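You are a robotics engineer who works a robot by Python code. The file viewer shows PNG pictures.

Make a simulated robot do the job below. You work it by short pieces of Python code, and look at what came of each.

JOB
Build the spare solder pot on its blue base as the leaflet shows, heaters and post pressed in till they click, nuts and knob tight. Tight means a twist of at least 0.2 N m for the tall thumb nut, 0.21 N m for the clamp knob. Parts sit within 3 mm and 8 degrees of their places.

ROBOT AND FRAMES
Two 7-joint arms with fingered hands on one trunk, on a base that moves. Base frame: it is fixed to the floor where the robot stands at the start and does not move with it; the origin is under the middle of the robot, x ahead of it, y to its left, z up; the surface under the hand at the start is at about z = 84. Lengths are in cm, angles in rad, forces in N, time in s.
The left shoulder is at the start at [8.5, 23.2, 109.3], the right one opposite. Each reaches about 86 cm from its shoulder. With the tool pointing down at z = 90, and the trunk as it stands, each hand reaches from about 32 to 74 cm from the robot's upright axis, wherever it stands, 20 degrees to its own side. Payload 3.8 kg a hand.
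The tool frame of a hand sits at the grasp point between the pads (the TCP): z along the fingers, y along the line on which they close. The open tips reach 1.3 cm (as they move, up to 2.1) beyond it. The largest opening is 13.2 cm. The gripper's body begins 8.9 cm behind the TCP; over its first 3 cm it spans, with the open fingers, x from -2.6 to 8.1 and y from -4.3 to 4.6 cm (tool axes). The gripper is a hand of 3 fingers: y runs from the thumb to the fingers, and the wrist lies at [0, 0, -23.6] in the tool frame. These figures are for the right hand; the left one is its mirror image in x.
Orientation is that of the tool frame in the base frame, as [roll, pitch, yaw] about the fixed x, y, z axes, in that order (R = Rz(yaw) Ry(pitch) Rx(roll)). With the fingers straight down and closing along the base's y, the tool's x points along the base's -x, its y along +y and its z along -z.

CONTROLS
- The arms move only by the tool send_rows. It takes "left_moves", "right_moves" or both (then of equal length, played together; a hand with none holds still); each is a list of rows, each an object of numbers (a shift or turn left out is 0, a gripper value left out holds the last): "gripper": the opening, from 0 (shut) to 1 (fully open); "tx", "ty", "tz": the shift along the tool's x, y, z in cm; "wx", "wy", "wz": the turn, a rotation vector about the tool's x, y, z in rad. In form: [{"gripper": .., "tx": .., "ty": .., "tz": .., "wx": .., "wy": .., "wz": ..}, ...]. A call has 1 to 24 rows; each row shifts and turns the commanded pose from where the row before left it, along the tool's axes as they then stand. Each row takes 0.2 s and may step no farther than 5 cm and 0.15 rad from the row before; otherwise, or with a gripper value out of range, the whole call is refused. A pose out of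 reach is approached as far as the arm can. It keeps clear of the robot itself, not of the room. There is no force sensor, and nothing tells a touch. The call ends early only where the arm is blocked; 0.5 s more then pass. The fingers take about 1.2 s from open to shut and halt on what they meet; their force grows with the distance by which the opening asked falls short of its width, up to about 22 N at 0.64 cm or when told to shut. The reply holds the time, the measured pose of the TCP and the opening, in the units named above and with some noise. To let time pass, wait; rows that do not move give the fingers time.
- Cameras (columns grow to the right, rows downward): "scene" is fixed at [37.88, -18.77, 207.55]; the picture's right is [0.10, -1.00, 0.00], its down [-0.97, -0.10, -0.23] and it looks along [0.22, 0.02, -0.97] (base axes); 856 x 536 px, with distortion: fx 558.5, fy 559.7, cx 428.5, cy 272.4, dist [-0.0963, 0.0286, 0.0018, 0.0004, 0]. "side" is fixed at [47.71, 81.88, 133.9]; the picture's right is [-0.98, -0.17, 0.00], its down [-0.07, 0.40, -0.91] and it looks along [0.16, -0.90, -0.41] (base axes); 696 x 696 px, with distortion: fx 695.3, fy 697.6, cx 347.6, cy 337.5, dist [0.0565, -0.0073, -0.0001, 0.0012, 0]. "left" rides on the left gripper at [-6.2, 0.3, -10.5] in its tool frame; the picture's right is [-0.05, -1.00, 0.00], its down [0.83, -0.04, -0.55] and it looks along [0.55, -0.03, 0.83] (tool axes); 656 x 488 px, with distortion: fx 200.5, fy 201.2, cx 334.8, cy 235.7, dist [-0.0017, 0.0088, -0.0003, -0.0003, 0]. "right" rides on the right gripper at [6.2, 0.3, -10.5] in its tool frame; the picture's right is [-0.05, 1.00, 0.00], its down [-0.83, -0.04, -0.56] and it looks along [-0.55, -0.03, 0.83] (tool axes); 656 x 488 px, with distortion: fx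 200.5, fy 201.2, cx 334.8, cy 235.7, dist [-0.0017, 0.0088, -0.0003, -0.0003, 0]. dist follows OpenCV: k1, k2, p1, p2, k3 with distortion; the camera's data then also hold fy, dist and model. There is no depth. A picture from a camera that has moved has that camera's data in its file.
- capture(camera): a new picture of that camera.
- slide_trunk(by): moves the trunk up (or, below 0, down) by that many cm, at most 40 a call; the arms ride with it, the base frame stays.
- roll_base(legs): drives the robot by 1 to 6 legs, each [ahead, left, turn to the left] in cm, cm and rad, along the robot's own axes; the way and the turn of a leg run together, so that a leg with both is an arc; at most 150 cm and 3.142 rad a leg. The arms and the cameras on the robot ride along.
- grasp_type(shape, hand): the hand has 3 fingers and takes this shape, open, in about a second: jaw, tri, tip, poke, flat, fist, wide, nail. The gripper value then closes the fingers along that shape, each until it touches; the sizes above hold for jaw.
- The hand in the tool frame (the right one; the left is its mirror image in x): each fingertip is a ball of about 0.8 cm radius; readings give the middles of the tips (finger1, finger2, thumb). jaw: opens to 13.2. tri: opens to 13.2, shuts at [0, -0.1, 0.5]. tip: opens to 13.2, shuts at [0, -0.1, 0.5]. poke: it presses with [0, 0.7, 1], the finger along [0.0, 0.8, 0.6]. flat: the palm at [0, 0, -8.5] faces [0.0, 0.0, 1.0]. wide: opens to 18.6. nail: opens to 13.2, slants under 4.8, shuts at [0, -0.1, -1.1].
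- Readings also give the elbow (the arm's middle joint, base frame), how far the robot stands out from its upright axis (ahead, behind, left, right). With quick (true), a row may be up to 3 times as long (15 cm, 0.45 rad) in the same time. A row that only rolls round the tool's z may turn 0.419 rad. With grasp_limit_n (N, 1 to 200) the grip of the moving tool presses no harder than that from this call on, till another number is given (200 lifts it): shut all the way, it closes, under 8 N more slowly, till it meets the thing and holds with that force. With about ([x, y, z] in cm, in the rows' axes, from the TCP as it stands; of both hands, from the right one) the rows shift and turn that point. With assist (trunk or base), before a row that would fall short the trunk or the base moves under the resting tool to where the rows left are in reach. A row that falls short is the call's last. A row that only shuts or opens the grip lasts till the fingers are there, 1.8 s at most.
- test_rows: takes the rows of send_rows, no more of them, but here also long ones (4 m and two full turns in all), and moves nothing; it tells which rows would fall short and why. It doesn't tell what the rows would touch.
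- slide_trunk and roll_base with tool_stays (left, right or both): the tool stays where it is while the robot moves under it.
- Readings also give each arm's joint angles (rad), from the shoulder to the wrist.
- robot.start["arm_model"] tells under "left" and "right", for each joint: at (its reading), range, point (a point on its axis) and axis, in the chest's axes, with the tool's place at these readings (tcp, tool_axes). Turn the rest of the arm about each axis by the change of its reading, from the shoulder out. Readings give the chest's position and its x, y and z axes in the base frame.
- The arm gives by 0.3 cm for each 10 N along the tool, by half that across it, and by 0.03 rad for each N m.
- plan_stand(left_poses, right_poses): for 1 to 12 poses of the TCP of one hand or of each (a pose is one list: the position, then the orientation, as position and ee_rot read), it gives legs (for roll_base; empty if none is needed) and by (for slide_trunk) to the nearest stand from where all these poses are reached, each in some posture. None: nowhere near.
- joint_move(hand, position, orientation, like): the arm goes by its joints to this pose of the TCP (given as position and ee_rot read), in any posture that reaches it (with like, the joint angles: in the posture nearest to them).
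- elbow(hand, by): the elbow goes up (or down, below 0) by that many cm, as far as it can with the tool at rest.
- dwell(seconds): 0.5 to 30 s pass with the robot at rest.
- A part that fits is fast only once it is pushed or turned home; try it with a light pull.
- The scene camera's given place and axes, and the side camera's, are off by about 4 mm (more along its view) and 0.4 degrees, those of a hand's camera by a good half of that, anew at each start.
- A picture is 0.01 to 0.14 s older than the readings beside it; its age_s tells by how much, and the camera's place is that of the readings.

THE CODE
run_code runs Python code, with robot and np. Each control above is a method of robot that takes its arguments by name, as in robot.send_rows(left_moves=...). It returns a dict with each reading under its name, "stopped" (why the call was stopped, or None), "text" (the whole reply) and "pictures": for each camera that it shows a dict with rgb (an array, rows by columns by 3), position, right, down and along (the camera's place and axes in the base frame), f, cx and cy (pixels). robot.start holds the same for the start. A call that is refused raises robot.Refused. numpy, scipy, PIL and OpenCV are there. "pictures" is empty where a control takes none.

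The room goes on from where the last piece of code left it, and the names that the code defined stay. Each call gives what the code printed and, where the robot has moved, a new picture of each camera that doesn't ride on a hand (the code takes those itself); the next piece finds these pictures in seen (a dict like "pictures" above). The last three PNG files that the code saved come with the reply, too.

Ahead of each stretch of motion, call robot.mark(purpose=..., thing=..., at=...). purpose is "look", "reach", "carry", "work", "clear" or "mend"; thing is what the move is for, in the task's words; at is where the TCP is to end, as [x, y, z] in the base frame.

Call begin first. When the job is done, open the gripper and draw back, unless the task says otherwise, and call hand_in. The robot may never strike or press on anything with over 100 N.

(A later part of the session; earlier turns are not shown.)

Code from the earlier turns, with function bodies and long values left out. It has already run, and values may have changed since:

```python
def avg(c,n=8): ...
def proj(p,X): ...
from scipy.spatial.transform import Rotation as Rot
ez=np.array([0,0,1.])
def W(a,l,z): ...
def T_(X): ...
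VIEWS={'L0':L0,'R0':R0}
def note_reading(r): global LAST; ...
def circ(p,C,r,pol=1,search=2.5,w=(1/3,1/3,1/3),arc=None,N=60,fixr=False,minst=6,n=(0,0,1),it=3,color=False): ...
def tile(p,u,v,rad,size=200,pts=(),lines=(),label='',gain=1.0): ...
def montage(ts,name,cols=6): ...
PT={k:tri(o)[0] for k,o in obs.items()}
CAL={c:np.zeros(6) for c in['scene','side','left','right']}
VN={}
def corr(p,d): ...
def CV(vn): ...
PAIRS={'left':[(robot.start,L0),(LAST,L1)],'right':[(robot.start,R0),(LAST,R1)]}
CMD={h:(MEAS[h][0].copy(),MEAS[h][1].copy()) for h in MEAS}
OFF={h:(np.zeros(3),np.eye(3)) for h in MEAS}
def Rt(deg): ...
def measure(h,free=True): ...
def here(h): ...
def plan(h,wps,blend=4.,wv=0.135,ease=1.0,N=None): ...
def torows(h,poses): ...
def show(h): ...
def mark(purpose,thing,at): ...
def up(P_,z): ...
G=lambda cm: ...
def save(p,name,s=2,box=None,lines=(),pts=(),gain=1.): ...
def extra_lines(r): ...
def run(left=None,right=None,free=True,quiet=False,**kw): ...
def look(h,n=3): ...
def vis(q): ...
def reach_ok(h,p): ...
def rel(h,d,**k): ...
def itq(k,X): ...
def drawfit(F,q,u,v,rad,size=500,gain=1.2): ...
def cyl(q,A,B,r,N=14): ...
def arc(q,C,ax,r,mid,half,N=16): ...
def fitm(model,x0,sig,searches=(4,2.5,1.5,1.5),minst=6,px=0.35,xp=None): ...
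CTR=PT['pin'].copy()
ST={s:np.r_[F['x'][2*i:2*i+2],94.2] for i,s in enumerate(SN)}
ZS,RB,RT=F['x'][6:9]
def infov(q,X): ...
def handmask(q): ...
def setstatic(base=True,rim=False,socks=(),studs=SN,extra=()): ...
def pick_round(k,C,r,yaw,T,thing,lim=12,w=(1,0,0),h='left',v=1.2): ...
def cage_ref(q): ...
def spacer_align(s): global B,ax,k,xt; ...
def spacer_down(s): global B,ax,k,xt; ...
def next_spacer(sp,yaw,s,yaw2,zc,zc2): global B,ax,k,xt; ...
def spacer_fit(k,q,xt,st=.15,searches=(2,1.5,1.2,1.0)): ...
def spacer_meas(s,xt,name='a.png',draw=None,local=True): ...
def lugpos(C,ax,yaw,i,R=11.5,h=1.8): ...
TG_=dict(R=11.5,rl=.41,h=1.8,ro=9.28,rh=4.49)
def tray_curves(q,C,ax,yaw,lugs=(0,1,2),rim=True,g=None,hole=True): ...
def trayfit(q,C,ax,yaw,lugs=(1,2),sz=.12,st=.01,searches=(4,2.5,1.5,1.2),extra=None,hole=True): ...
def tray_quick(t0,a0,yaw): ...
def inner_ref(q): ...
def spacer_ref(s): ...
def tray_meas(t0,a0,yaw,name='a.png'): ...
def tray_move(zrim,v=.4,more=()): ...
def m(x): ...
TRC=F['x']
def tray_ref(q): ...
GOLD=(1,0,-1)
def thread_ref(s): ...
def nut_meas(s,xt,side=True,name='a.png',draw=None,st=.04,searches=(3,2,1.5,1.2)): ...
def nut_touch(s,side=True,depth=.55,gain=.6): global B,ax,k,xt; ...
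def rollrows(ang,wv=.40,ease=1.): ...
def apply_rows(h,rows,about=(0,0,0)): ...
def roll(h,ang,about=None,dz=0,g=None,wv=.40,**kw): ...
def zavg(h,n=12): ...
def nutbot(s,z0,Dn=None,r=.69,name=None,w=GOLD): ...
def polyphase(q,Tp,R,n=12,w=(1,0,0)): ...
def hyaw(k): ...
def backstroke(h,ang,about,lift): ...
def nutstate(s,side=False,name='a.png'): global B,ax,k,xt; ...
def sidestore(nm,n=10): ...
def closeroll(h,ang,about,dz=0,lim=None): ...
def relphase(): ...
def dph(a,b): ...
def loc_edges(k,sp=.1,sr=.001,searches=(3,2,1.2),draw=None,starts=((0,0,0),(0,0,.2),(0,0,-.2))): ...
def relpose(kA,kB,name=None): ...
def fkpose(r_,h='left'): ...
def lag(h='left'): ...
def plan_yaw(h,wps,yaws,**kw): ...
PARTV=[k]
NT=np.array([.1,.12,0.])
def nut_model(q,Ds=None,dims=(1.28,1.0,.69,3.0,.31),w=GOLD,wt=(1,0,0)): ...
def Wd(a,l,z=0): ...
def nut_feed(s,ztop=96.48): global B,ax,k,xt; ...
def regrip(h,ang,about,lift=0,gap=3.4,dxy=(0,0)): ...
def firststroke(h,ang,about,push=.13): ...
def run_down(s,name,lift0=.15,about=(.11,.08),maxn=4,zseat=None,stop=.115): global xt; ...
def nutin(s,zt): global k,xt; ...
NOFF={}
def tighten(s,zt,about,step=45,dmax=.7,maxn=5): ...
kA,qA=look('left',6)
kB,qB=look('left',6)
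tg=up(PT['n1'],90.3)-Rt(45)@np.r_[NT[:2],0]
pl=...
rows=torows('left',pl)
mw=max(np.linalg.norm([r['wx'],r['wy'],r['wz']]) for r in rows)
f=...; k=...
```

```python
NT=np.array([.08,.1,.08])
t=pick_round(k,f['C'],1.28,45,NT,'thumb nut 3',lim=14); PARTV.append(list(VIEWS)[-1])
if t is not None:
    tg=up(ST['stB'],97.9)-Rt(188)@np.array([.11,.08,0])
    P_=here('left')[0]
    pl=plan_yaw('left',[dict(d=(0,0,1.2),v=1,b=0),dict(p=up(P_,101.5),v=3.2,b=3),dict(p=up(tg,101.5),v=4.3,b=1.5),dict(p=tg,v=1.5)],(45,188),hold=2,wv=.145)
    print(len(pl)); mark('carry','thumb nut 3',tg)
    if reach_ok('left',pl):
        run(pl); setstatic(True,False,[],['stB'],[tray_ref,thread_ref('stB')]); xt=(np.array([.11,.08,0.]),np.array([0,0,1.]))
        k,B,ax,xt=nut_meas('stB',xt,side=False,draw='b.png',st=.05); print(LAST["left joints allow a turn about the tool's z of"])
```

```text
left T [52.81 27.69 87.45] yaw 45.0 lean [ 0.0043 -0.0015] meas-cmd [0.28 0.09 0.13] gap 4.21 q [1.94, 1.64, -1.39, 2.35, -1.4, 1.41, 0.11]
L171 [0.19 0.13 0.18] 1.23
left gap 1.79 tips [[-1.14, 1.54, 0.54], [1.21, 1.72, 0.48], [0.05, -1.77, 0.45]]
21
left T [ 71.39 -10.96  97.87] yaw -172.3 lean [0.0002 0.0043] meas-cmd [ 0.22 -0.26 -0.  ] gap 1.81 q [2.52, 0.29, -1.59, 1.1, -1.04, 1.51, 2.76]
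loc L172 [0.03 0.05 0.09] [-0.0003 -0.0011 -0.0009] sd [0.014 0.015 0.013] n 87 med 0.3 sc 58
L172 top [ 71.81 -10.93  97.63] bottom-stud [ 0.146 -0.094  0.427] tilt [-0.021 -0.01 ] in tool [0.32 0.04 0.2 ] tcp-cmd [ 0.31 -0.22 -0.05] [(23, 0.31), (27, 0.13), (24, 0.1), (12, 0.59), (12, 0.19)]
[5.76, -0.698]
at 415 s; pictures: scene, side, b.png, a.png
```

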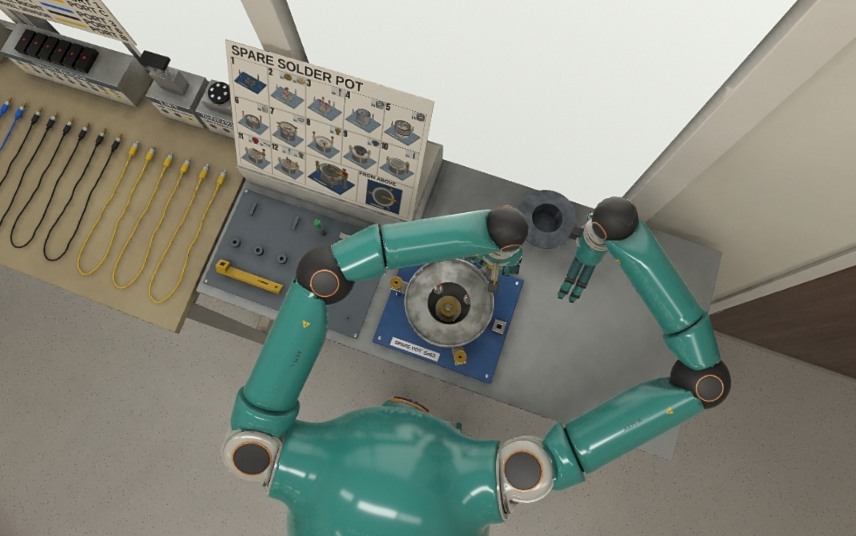

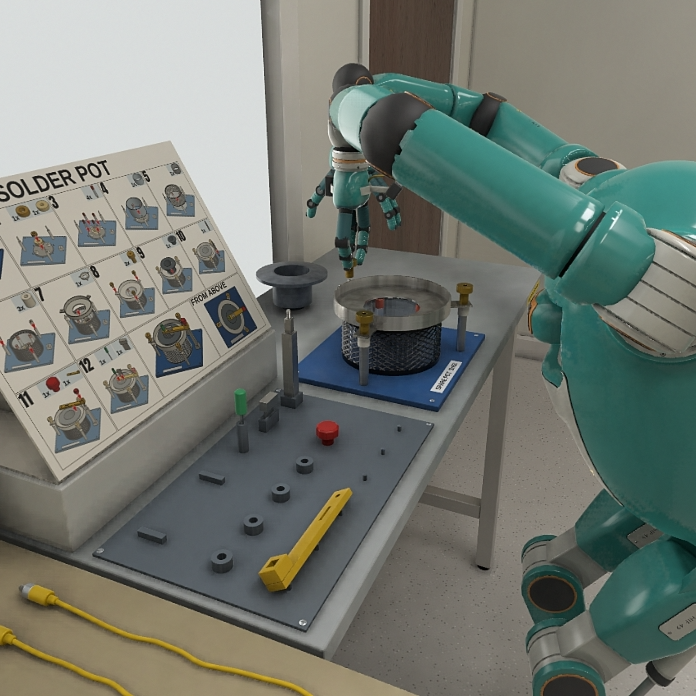

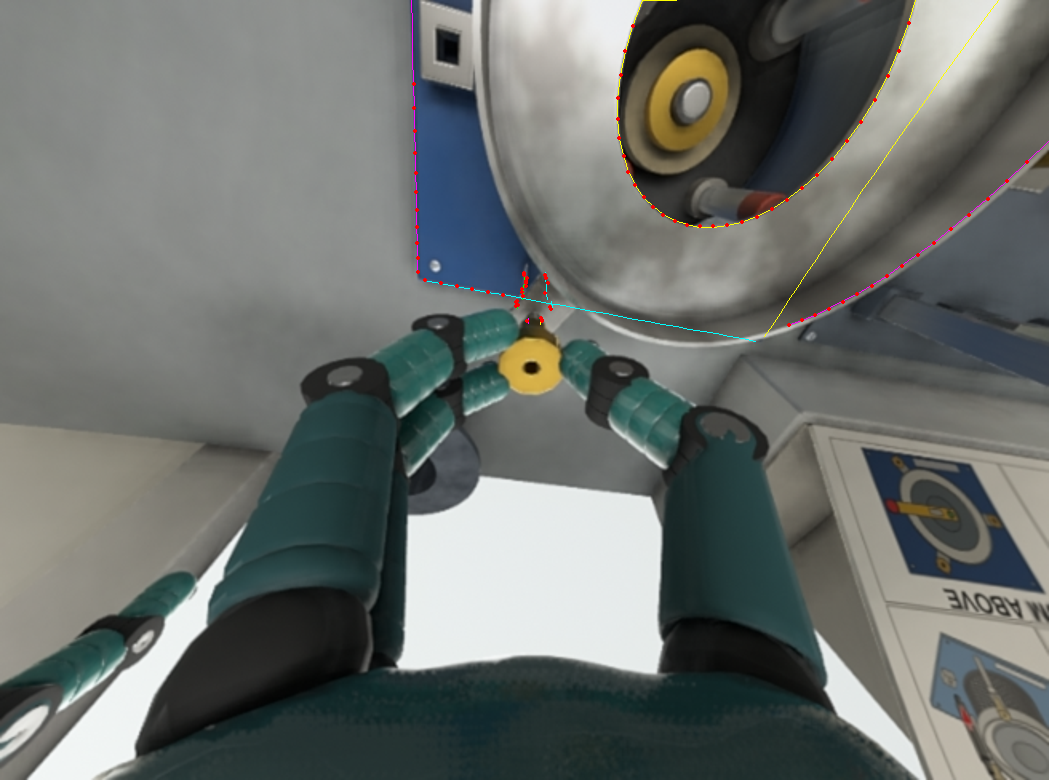

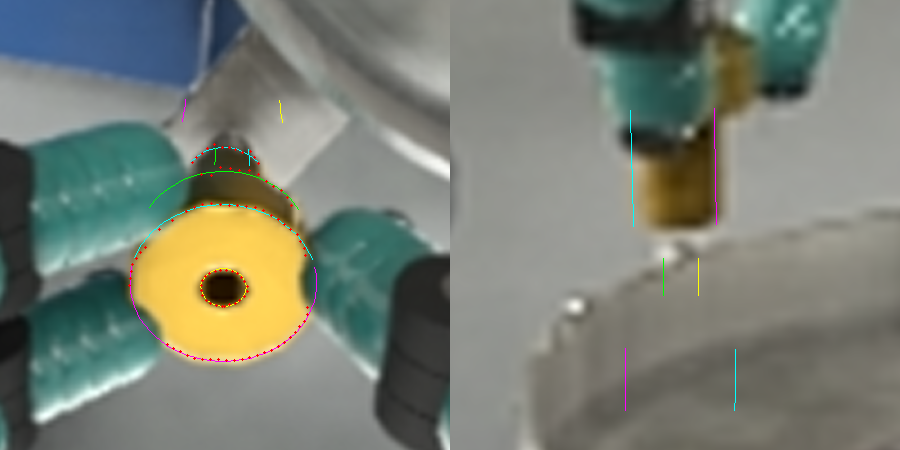

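```python
Sn=corr(avg('scene',6),CAL['scene'])
F,C_,a_,y_=trayfit(Sn,TRC,-ez,90,lugs=(),st=.002,sz=.02); print('tray by scene',np.round(T_(C_),2),F['rms'])
# tray from the well-localised hand views at the front stud
for kk in('L169','L166','L160'):
    setstatic(True,False,[],['stF'],[]); q=loc_edges(kk)
    F=fitm(lambda x:[(q,arc(q,x,ez,TG_['ri'],np.pi,1.4,50),dict(search=2)),(q,arc(q,x-[0,0,TG_['h']],ez,TG_['rh'],0,np.pi,50),dict(search=2.5)),(q,arc(q,x,ez,TG_['ro'],0,1.2,40),dict(search=2))],TRC,[.2,.2,.03]); print(kk,np.round(T_(F['x']),2),F['rms'])
setstatic(True,False,[],[],[tray_ref])
k,B,ax,xt=nut_meas('stB',(np.array([.18,.06,.05]),xt[1]),side=True,st=.04,draw='b.png')
```

```text
tray by scene [61.77 -5.14 95.03] [(50, 0.14), (36, 0.4), (60, 0.2)]
loc L169 [-0.04  0.06  0.06] [-0.0002 -0.0004  0.0006] sd [0.023 0.03  0.029] n 49 med 0.15 sc 39
L169 [61.89 -5.1  95.04] [(42, 0.06), (48, 0.1), (24, 0.11)]
loc L166 [ 0.04 -0.01  0.03] [-0.0001  0.0001  0.0003] sd [0.022 0.03  0.024] n 53 med 0.14 sc 44
L166 [61.91 -5.09 95.  ] [(37, 0.1), (47, 0.12), (4, 0.06)]
loc L160 [-0.03 -0.03  0.08] [ 0.0002 -0.0002  0.0011] sd [0.025 0.025 0.019] n 54 med 0.2 sc 40
L160 [61.91 -5.13 95.06] [(34, 0.15), (28, 0.19), (36, 0.21)]
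loc L173 [0.03 0.05 0.09] [-0.0004 -0.0011 -0.0007] sd [0.015 0.016 0.013] n 64 med 0.12 sc 54
L173 top [ 71.78 -10.94  97.67] bottom-stud [ 0.109 -0.112  0.475] tilt [-0.024 -0.013] in tool [0.29 0.05 0.15] tcp-cmd [ 0.31 -0.23 -0.04] [(23, 0.3), (27, 0.18), (24, 0.11), (12, 0.52), (12, 0.28), (6, 0.17), (6, 0.13), (6, 0.9)]
at 415 s; pictures: b.png, a.png
```

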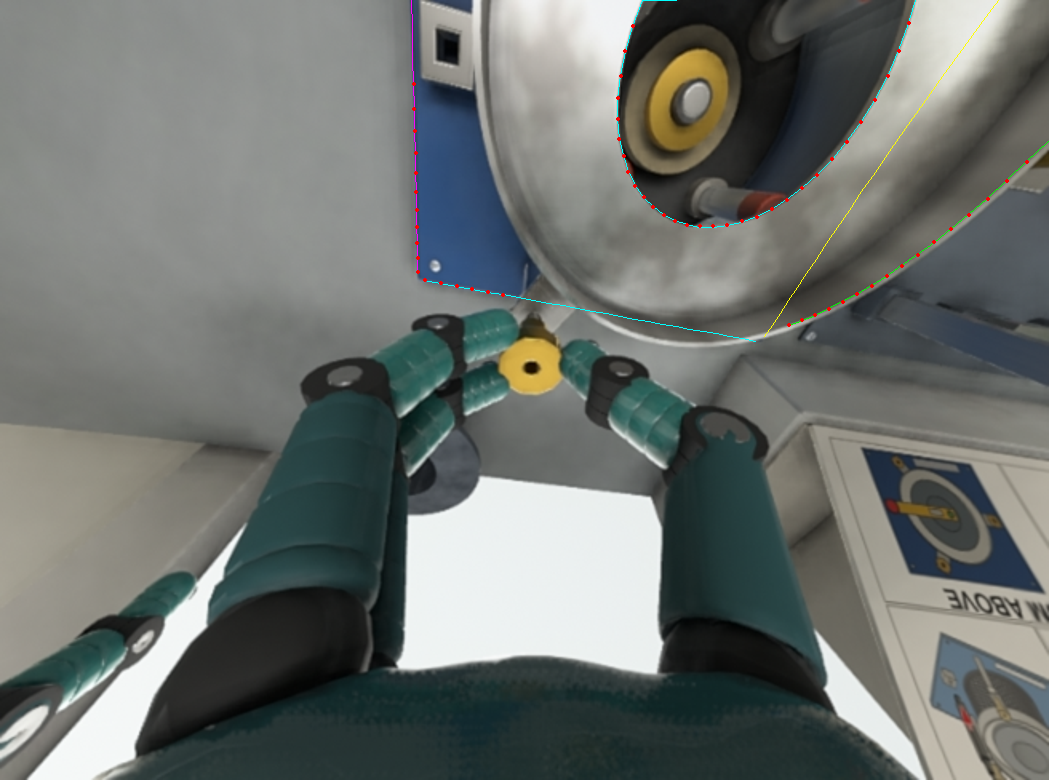

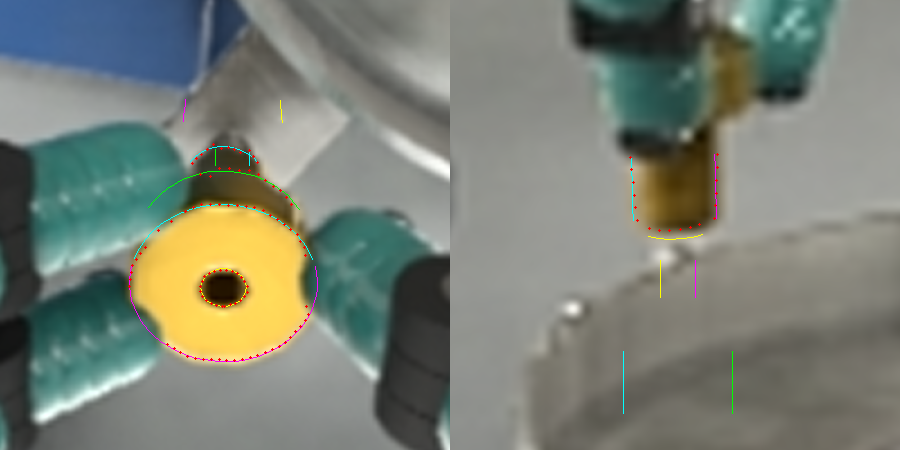

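```python
mark('work','thumb nut 3: slide onto the stud',here('left')[0]+[0,0,-1.3])
run(plan('left',[dict(d=Wd(-.05,.1,-.3),v=.2,b=.05),dict(d=(0,0,-.6),v=.22)],ease=.5),free=False,quiet=True)
k,B,ax,xt=nut_meas('stB',xt,side=False,st=.03)
```

```text
loc L174 [-0.21  0.12  0.09] [-0.0007 -0.0011 -0.001 ] sd [0.014 0.015 0.013] n 64 med 0.11 sc 50
L174 top [ 71.7  -10.83  97.11] bottom-stud [ 0.049  0.01  -0.085] tilt [-0.018 -0.009] in tool [0.34 0.03 0.13] tcp-cmd [ 0.24 -0.24  0.28] [(20, 0.35), (26, 0.12), (24, 0.14), (12, 0.58), (12, 0.12)]
at 416 s; pictures: scene, side, a.png
```

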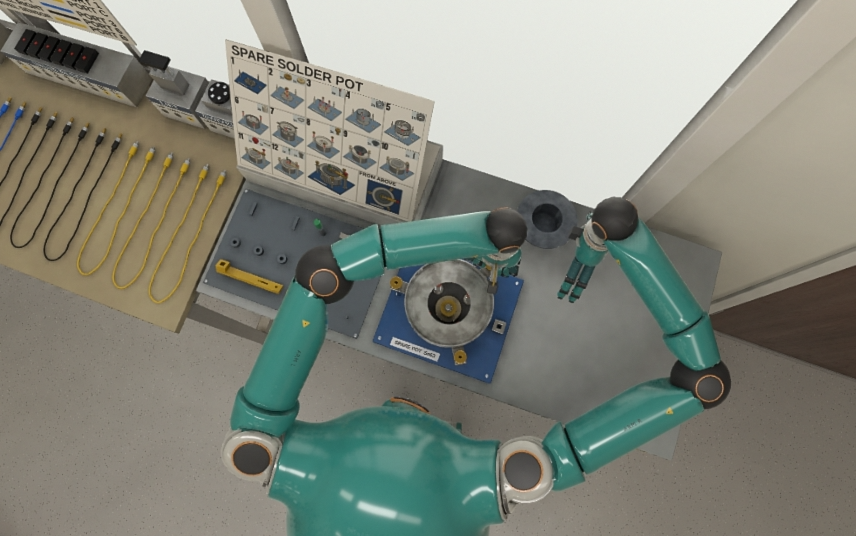

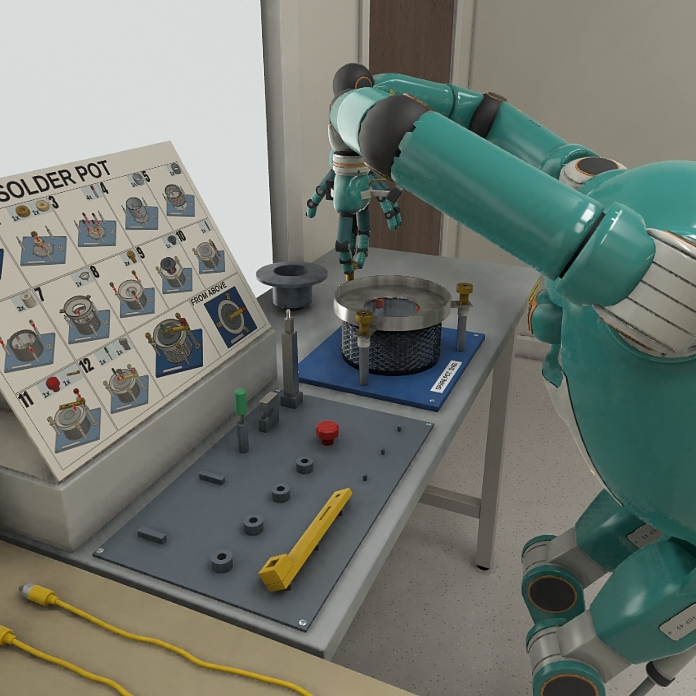

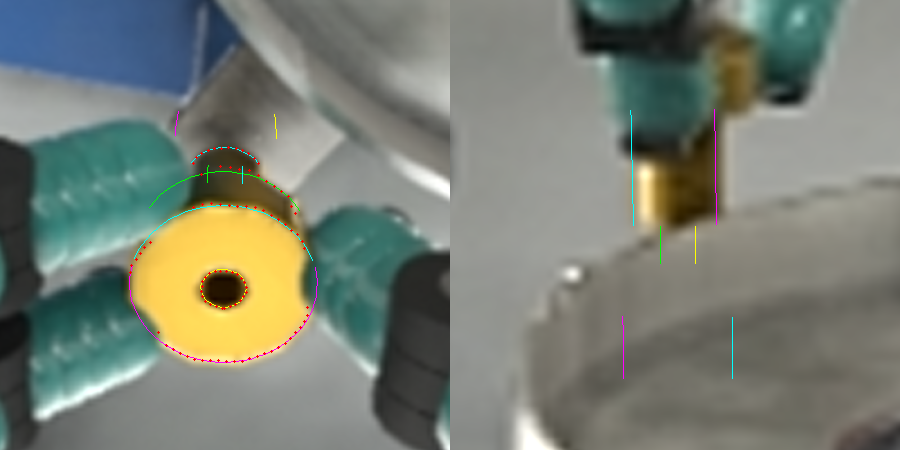

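```python
def ov(q,s,rad,size=450,gain=1.3,C=None):
    S_=ST[s] if C is None else C
    L=[proj(q,arc(q,up(S_,93.2),-ez,.41,0,3.14,30)),proj(q,arc(q,up(S_,93.2),-ez,.29,0,1.57,20))]+[proj(q,l) for l in cyl(q,up(S_,93.2),up(S_,94.15),.29,3)]
    return tile(q,*proj(q,up(S_,93.8)),rad,size,gain=gain),tile(q,*proj(q,up(S_,93.8)),rad,size,lines=L,gain=gain)
a1,a2=ov(CV('L173'),'stB',20); b1,b2=ov(CV('L174'),'stB',20); c1,c2=ov(CV('L150'),'stF',20)
montage([a1,b1,c1,a2,b2,c2],'a.png',3)
# other views in which the bare stud B is seen
cand=[kk for kk in VIEWS if kk[0] in 'LR' and kk[1:].isdigit() and int(kk[1:])>105]
out=[]
for kk in cand:
    q=CV(kk); X=up(ST['stB'],93.8)
    if infov(q,X[None])[0]:
        u,v=proj(q,X).round().astype(int)
        if handmask(q)[v,u]==0: out.append((kk,round(float(np.linalg.norm(q['position']-X)),1),kk in VN))
print(out)
```

```text
[('R106', 16.3, True), ('L107', 40.7, True), ('R108', 15.7, True), ('L109', 40.7, True), ('R111', 28.8, True), ('L113', 27.8, True), ('L114', 27.6, True), ('L115', 27.3, True), ('L116', 27.1, True), ('L117', 27.1, True), ('L118', 27.3, True), ('L121', 24.2, True), ('L122', 26.8, True), ('L123', 26.9, True), ('L125', 24.7, True), ('L126', 24.7, True), ('L127', 26.8, True), ('L128', 23.7, True), ('L130', 24.6, True), ('L131', 26.9, True), ('L132', 26.7, True), ('L134', 24.1, True), ('L135', 26.8, True), ('L150', 29.7, True), ('L151', 29.7, True), ('L152', 29.7, True), ('L153', 29.2, True), ('L154', 28.9, True), ('L155', 28.9, True), ('L156', 29.1, True), ('L157', 28.9, True), ('L158', 28.9, True), ('L159', 28.9, True), ('L160', 29.0, True), ('L161', 29.0, True), ('L165', 26.2, True), ('L172', 15.7, True), ('L173', 15.7, True), ('L174', 15.2, True)]
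at 416 s; pictures: a.png
```

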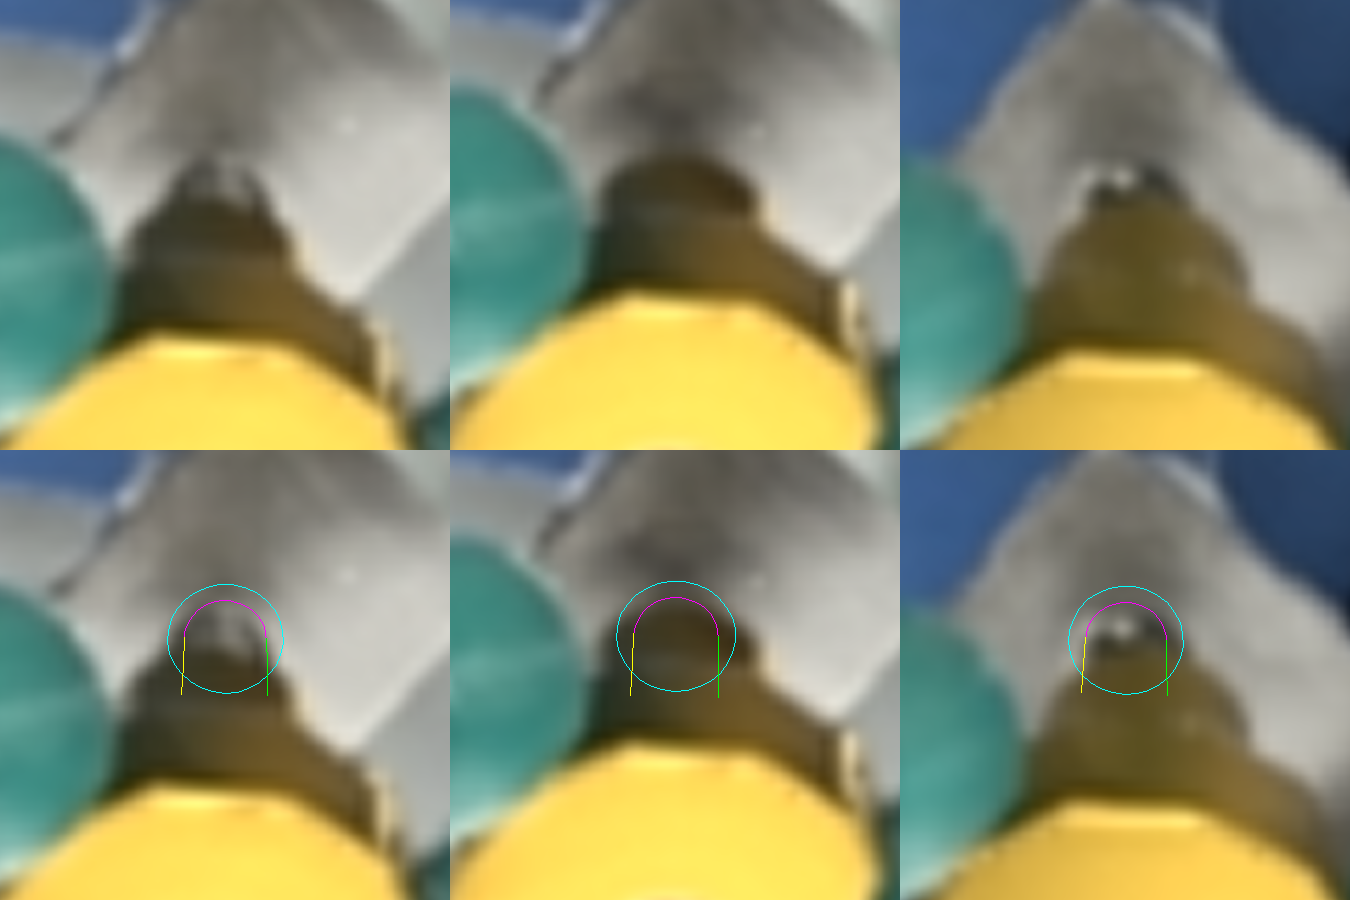

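```python
kr,qr=look('right',10); save(qr,'b.png',1.6)
u,v=proj(qr,up(ST['stB'],94.3)); montage([tile(qr,u,v,24,800,gain=1.3)],'a.png')
```

```text
at 416 s; pictures: b.png, a.png
```

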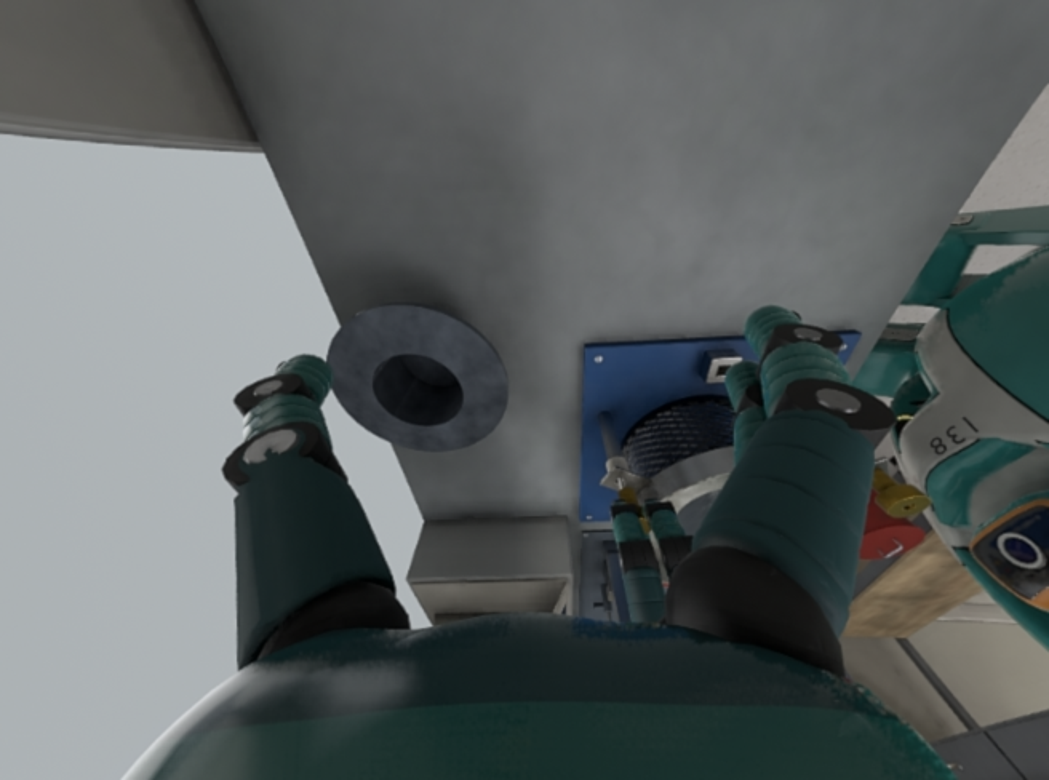

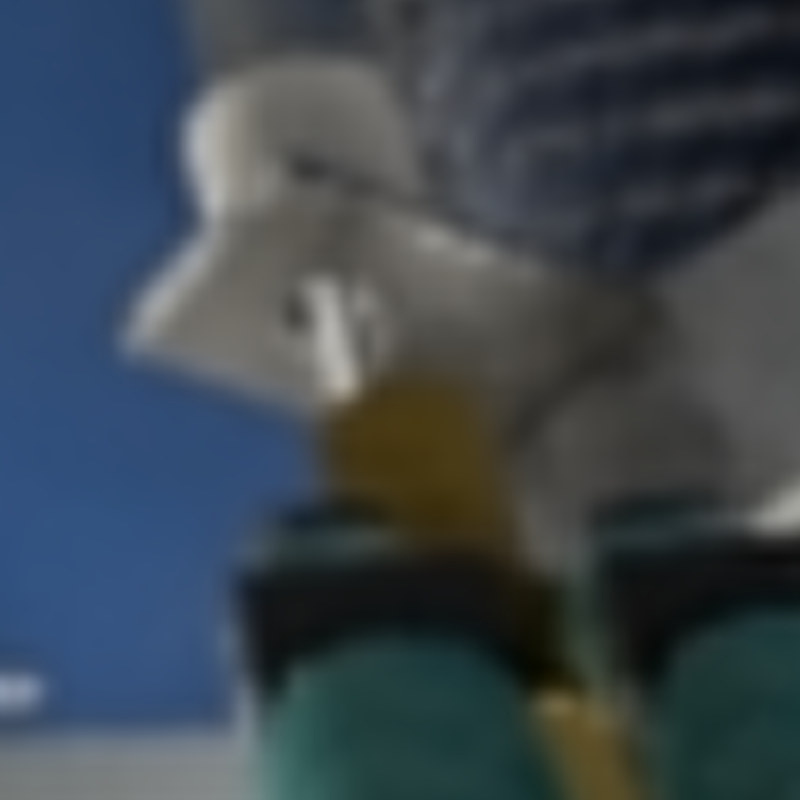

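```python
setstatic(True,False,[],['stB'],[]); qr=loc_edges(kr)
def sidex(q,X0,z0,z1,r,n=6,**o):
    u=np.cross(ez,X0-q['position']); u/=np.linalg.norm(u)
    F=fitm(lambda x:[(q,l,dict(nomask=True,**o)) for l in cyl(q,up(X0,z0)+x[0]*u,up(X0,z1)+x[0]*u,r,n)],[0.],[.4],searches=(2.5,1.5,1.2))
    return F,np.round(T_(F['x'][0]*u+W(0,0,0))[:2],3)
F1,d1=sidex(qr,ST['stB'],86.5,90.3,RB,10,minst=3); F2,d2=sidex(qr,ST['stB'],91.3,92.0,.915,5,minst=3); F3,d3=sidex(qr,ST['stB'],94.5,95.1,.69,5,w=GOLD,minst=2); F4,d4=sidex(qr,ST['stB'],93.35,93.9,.29,4,minst=2)
print('body',d1,F1['rms'],'spacer',d2,F2['rms'],'nut',d3,F3['rms'],'thread',d4,F4['rms'])
F=dict(F1); F['cur']=F1['cur']+F2['cur']+F3['cur']+F4['cur']; F['dat']=F1['dat']+F2['dat']+F3['dat']+F4['dat']
montage([drawfit(F,qr,*proj(qr,up(ST['stB'],92)),36,900,gain=1.4)],'a.png'); setstatic(True,False,[],[],[tray_ref])
```

```text
loc R175 [ 0.16 -0.15  0.  ] [ 0.0006  0.0005 -0.0003] sd [0.038 0.068 0.093] n 25 med 0.23 sc 16
body [0.029 0.008] [(10, 0.06), (4, 0.58)] spacer [0.067 0.017] [(5, 0.12), (5, 0.08)] nut [-0.089 -0.023] [(4, 0.66), (5, 0.13)] thread [-0.209 -0.054] [(4, 0.03), (1, 0.0)]
at 416 s; pictures: a.png
```

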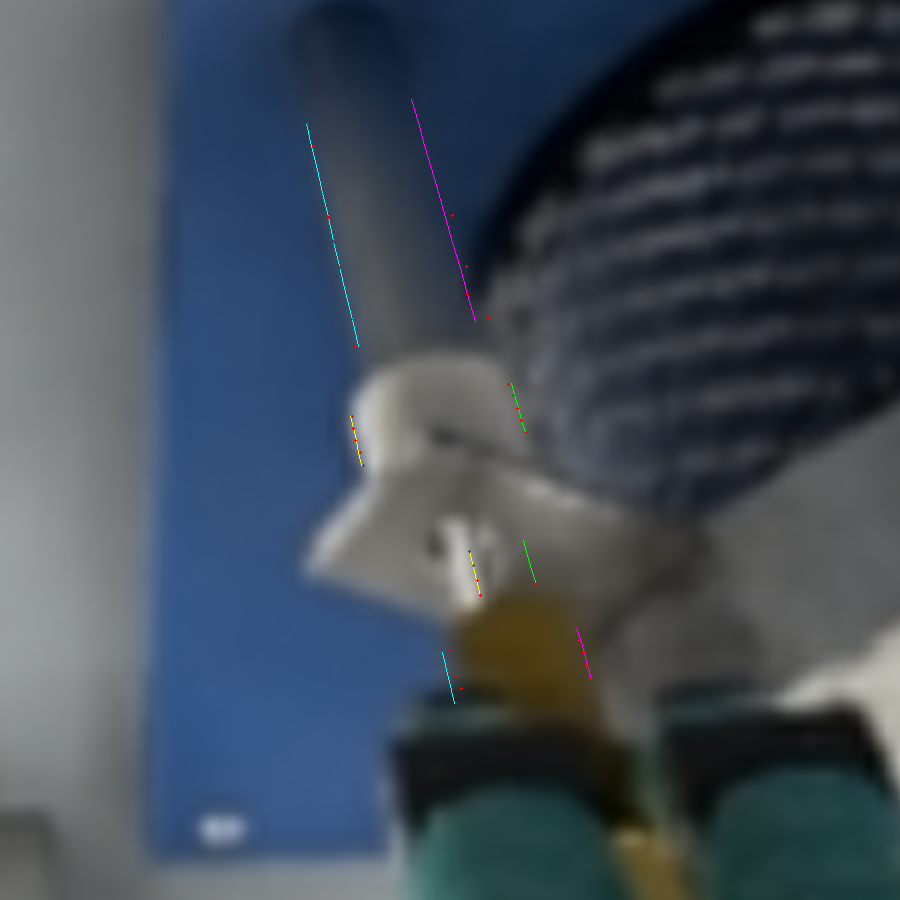

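```python
def rcheck(name='a.png'):
    kr,qr=look('right',10); z=B[2]+.14
    F2,d2=sidex(qr,ST['stB'],91.3,92.0,.915,5,minst=3); X=ST['stB']+Wd(*d2)
    F3,d3=sidex(qr,X,z+.2,z+.8,.63,5,w=GOLD,minst=2); print('nut - spacer',d3,F2['rms'],F3['rms'])
    F=dict(F2); F['cur']=F2['cur']+F3['cur']; F['dat']=F2['dat']+F3['dat']; return drawfit(F,qr,*proj(qr,up(ST['stB'],93.5)),24,450,gain=1.4)
mark('mend','thumb nut 3: centre on the stud',here('left')[0]+Wd(.17,-.05,.1))
run(plan('left',[dict(d=(0,0,.42),v=.3,b=.05),dict(d=Wd(.15,-.04),v=.2)],ease=.5),free=False,quiet=True)
k,B,ax,xt=nut_meas('stB',xt,side=False,st=.03,name='b.png'); montage([rcheck()],'a.png')
```

```text
loc L176 [-0.09 -0.03  0.1 ] [-0.0002 -0.001  -0.0008] sd [0.014 0.015 0.012] n 64 med 0.12 sc 53
L176 top [ 71.88 -10.92  97.22] bottom-stud [ 0.219 -0.049  0.025] tilt [-0.021  0.001] in tool [0.34 0.05 0.21] tcp-cmd [ 0.27 -0.27  0.04] [(23, 0.39), (27, 0.14), (24, 0.15), (10, 0.33), (12, 0.18)]
nut - spacer [-0.029 -0.007] [(5, 0.13), (5, 0.13)] [(5, 0.06), (5, 0.07)]
at 417 s; pictures: scene, side, b.png, a.png
```

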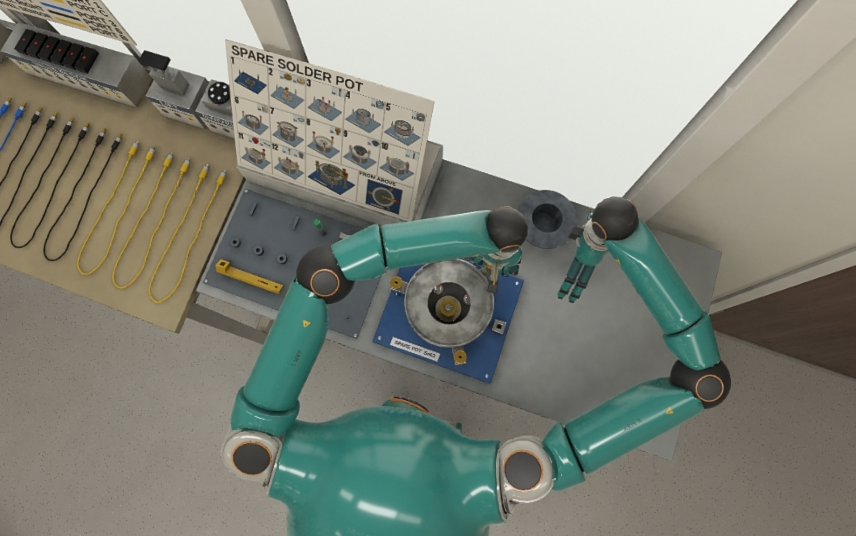

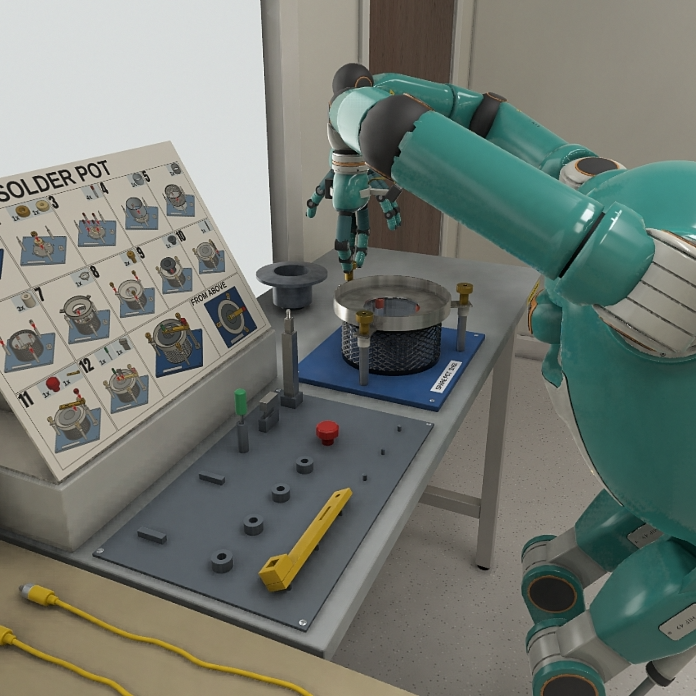

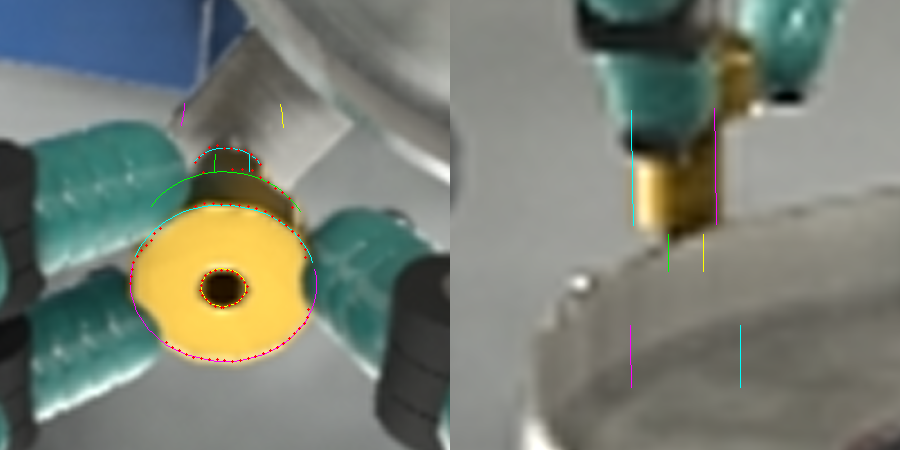

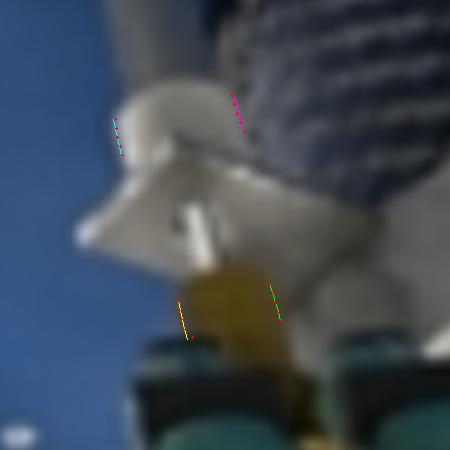

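```python
mark('work','thumb nut 3: slide onto the stud',here('left')[0]+[0,0,-.8])
run(rel('left',(0,0,-.62),v=.22),free=False,quiet=True)
k,B,ax,xt=nut_meas('stB',xt,side=False,st=.03,name='b.png'); montage([rcheck()],'a.png')
```

```text
loc L178 [-0.09  0.02  0.18] [ 0.0001 -0.0016  0.    ] sd [0.014 0.015 0.013] n 61 med 0.13 sc 47
L178 top [ 71.85 -10.91  96.6 ] bottom-stud [ 0.183 -0.04  -0.595] tilt [-0.024  0.003] in tool [0.33 0.06 0.2 ] tcp-cmd [ 0.24 -0.26  0.04] [(21, 0.31), (27, 0.13), (24, 0.17), (11, 0.28), (8, 0.08)]
nut - spacer [-0.064 -0.017] [(5, 0.09), (5, 0.08)] [(5, 0.13), (5, 0.12)]
at 418 s; pictures: scene, side, b.png, a.png
```

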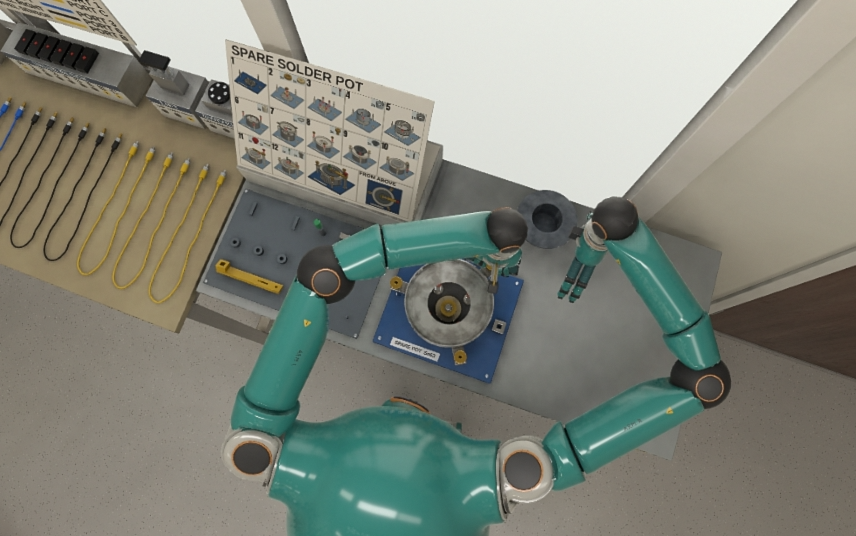

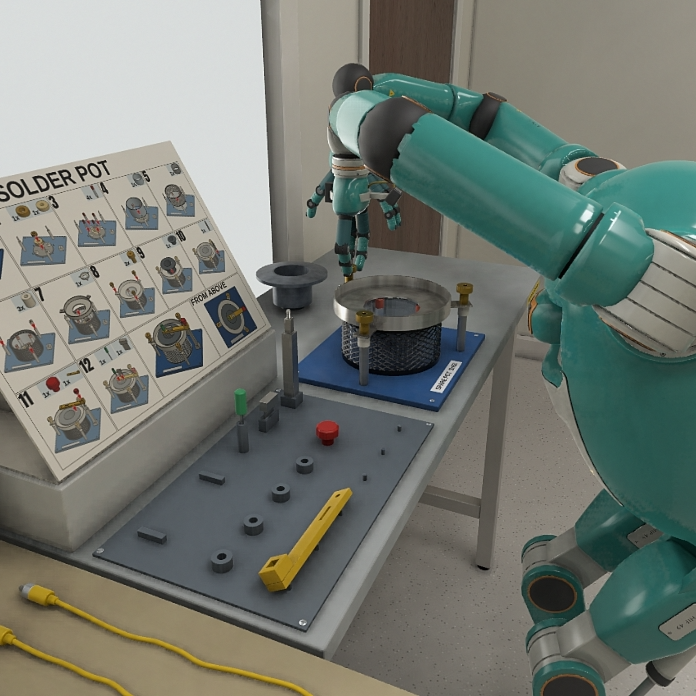

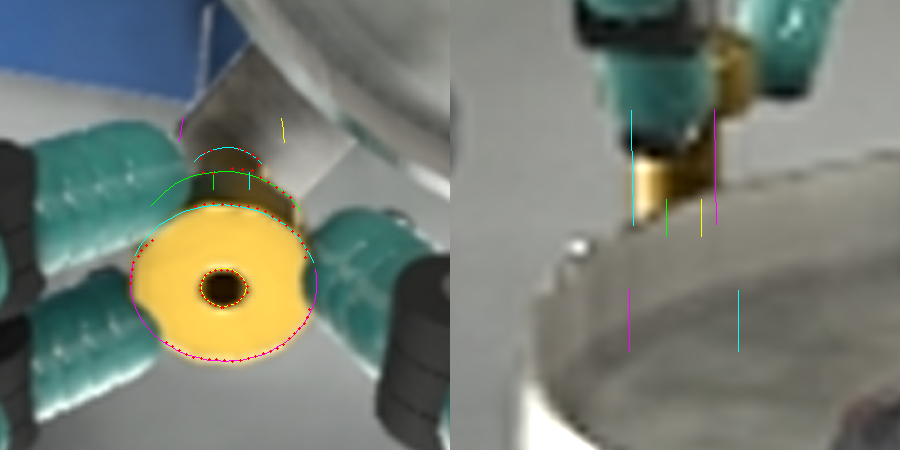

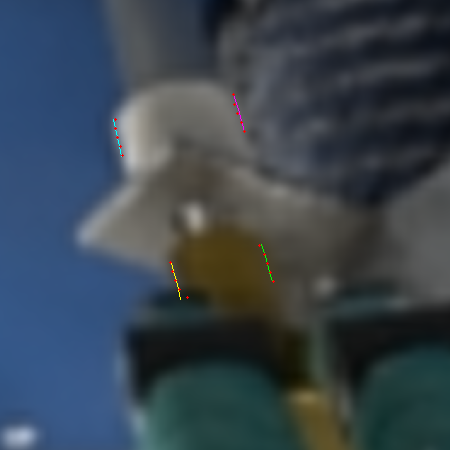

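```python
NOFF['stB']=Wd(.1,-.04)
mark('work','thumb nut 3: screw on',here('left')[0]-[0,0,.3])
ws=rollrows(5.7,wv=.41); rows=[{'tz':.18}]+[{'wz':round(float(w),5)} for w in ws]; rows[1]['tz']=.08; rows[2]['tz']=.05; ab=[.19,.06,0.]
print(robot.test_rows(left_moves=rows,about=ab)['text'][:80])
r=note_reading(robot.send_rows(left_moves=rows,about=ab)); apply_rows('left',rows,ab); print(extra_lines(r)); measure('left',False); show('left')
nutstate('stB'); print(np.round(T_(CMD['left'][0]),2))
```

```text
every row is in reach
left fingertips at the last pose, as now bent (base frame)
[]
left T [ 71.43 -11.02  96.63] yaw -139.0 lean [0.0035 0.0002] meas-cmd [ 0.14 -0.26  0.17] gap 1.78 q [2.27, 0.24, -1.19, 1.12, -1.45, 1.74, -2.84]
loc L180 [-0.03 -0.07  0.09] [-0.0002 -0.0008 -0.0012] sd [0.014 0.016 0.01 ] n 83 med 0.14 sc 68
L180 top [ 71.75 -10.87  96.35] bottom-stud [ 0.134 -0.02  -0.849] tilt [-0.005 -0.005] in tool [0.34 0.05 0.16] tcp-cmd [ 0.17 -0.29  0.05] [(19, 0.26), (28, 0.17), (24, 0.14), (11, 0.27), (10, 0.07)]
   phase (23.6, 0.016, 88) hand yaw -139.0 rel 12.6 tips [[-1.27, 1.24, 0.51], [1.19, 1.54, 0.59], [-0.04, -1.7, 0.44]] [0.0, -5.934]
[ 71.29 -10.76  96.46]
at 422 s; pictures: scene, side, a.png
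```

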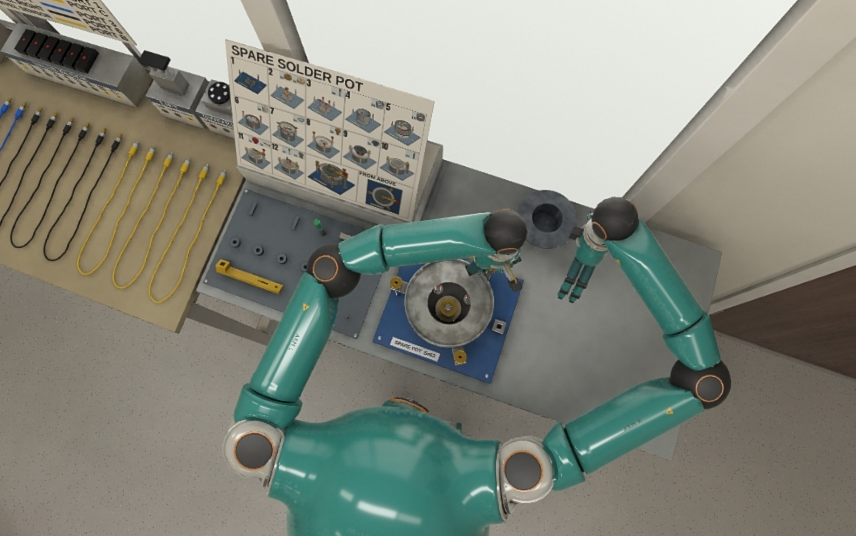

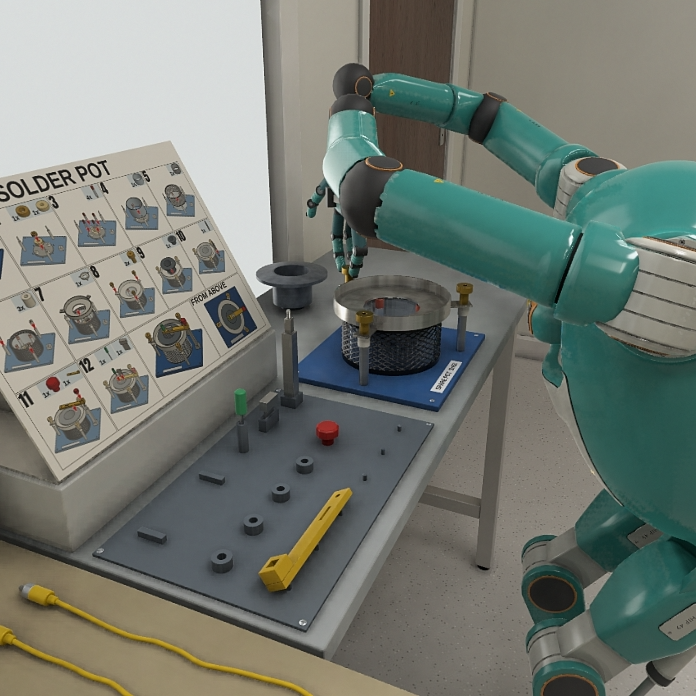

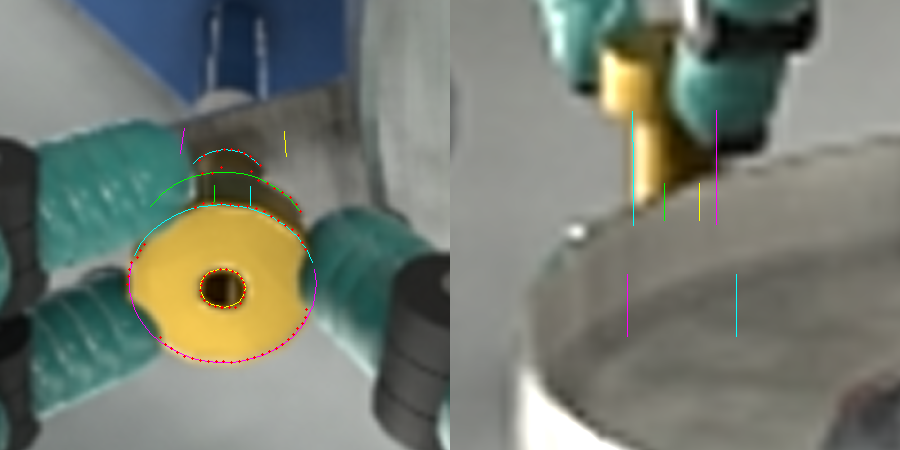

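```python
rem=run_down('stB','thumb nut 3',lift0=0,maxn=3,zseat=95.9,about=(.24,.05))
tp=np.array(LAST['left_fingertips'])
if not LAST['stopped'] and LAST['left_finger_gap']<2.2 and tp[0,1]-tp[1,1]<.1:
    mark('work','thumb nut 3: regrip for the last turn',here('left')[0])
    regrip('left',5.63,(.24,.05)); nutstate('stB',name='a.png')
```

```text
left T [ 71.41 -10.84  96.54] yaw -175.9 lean [0.0029 0.0047] meas-cmd [ 0.15 -0.23  0.08] gap 3.43 q [2.5, 0.29, -1.59, 1.13, -1.06, 1.49, 2.71]
loc L181 [-0.01  0.03  0.14] [-0.0002 -0.001  -0.0005] sd [0.014 0.014 0.013] n 56 med 0.12 sc 46
L181 top [ 71.8  -10.9   96.34] bottom-stud [ 0.189 -0.036 -0.856] tilt [-0.004 -0.001] in tool [0.28 0.07 0.1 ] tcp-cmd [ 0.26 -0.24 -0.01] [(28, 0.27), (42, 0.1), (24, 0.14), (18, 0.24), (12, 0.16)]
   phase (23.8, 0.011, 120) hand yaw -175.9 rel 19.7 tips [[-1.26, 2.41, 0.44], [1.16, 2.49, 0.53], [-0.09, -2.58, 0.38]] [5.76, -0.349]
left T [ 71.24 -11.02  96.45] yaw -143.6 lean [0.0012 0.    ] meas-cmd [-0.04 -0.28 -0.01] gap 1.57 q [2.27, 0.24, -1.18, 1.13, -1.45, 1.74, -2.92]
   tips [[-1.17, 0.75, 0.3], [1.21, 1.54, 0.41], [-0.09, -1.43, 0.36]] lag (array([-0.01, -0.29,  0.06]), array([ 0.0009,  0.0007, -0.0092]))
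left T [ 71.51 -10.68  96.56] yaw -167.9 lean [0.0047 0.0012] meas-cmd [ 0.25 -0.04  0.1 ] gap 3.32 q [2.48, 0.29, -1.57, 1.13, -1.09, 1.49, 2.86]
loc L182 [-0.16 -0.1   0.08] [ 0.0004 -0.0017 -0.0006] sd [0.014 0.014 0.011] n 64 med 0.11 sc 49
L182 top [ 71.79 -10.89  96.27] bottom-stud [ 0.175 -0.036 -0.927] tilt [-0.007 -0.005] in tool [0.27 0.08 0.17] tcp-cmd [ 0.26 -0.23 -0.02] [(28, 0.25), (42, 0.14), (24, 0.15), (15, 0.25), (11, 0.05)]
   phase (6.7, 0.012, 120) hand yaw -167.9 rel 24.6 tips [[-1.21, 2.5, 0.5], [1.19, 2.52, 0.55], [0.02, -2.61, 0.4]] [5.934, -0.175]
left T [ 71.34 -10.88  96.46] yaw -143.6 lean [0.0003 0.0013] meas-cmd [ 0.06 -0.14 -0.  ] gap 1.58 q [2.25, 0.24, -1.18, 1.12, -1.46, 1.74, -2.93]
   tips [[-1.16, 1.35, 0.51], [1.22, 1.72, 0.56], [0.04, -1.56, 0.35]] lag (array([0.04, 0.02, 0.04]), array([ 0.0026,  0.0024, -0.0097]))
left T [ 71.43 -10.86  96.62] yaw -168.0 lean [ 0.0034 -0.0023] meas-cmd [ 0.17 -0.22  0.16] gap 3.51 q [2.48, 0.29, -1.57, 1.13, -1.08, 1.5, 2.86]
loc L183 [-0.05  0.01  0.11] [ 0.0001 -0.0006 -0.0005] sd [0.014 0.015 0.012] n 64 med 0.11 sc 53
L183 top [ 71.78 -10.89  96.17] bottom-stud [ 0.173 -0.049 -1.027] tilt [-0.005 -0.006] in tool [0.27 0.05 0.36] tcp-cmd [ 0.25 -0.26  0.07] [(28, 0.36), (42, 0.11), (24, 0.08), (19, 0.23), (11, 0.09)]
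   phase (3.4, 0.015, 120) hand yaw -168.0 rel 21.4 tips [[-1.16, 2.53, 0.51], [1.35, 2.47, 0.54], [0.01, -2.58, 0.41]] [5.934, -0.175]
OFF
at 444 s; pictures: scene, side, b.png
```

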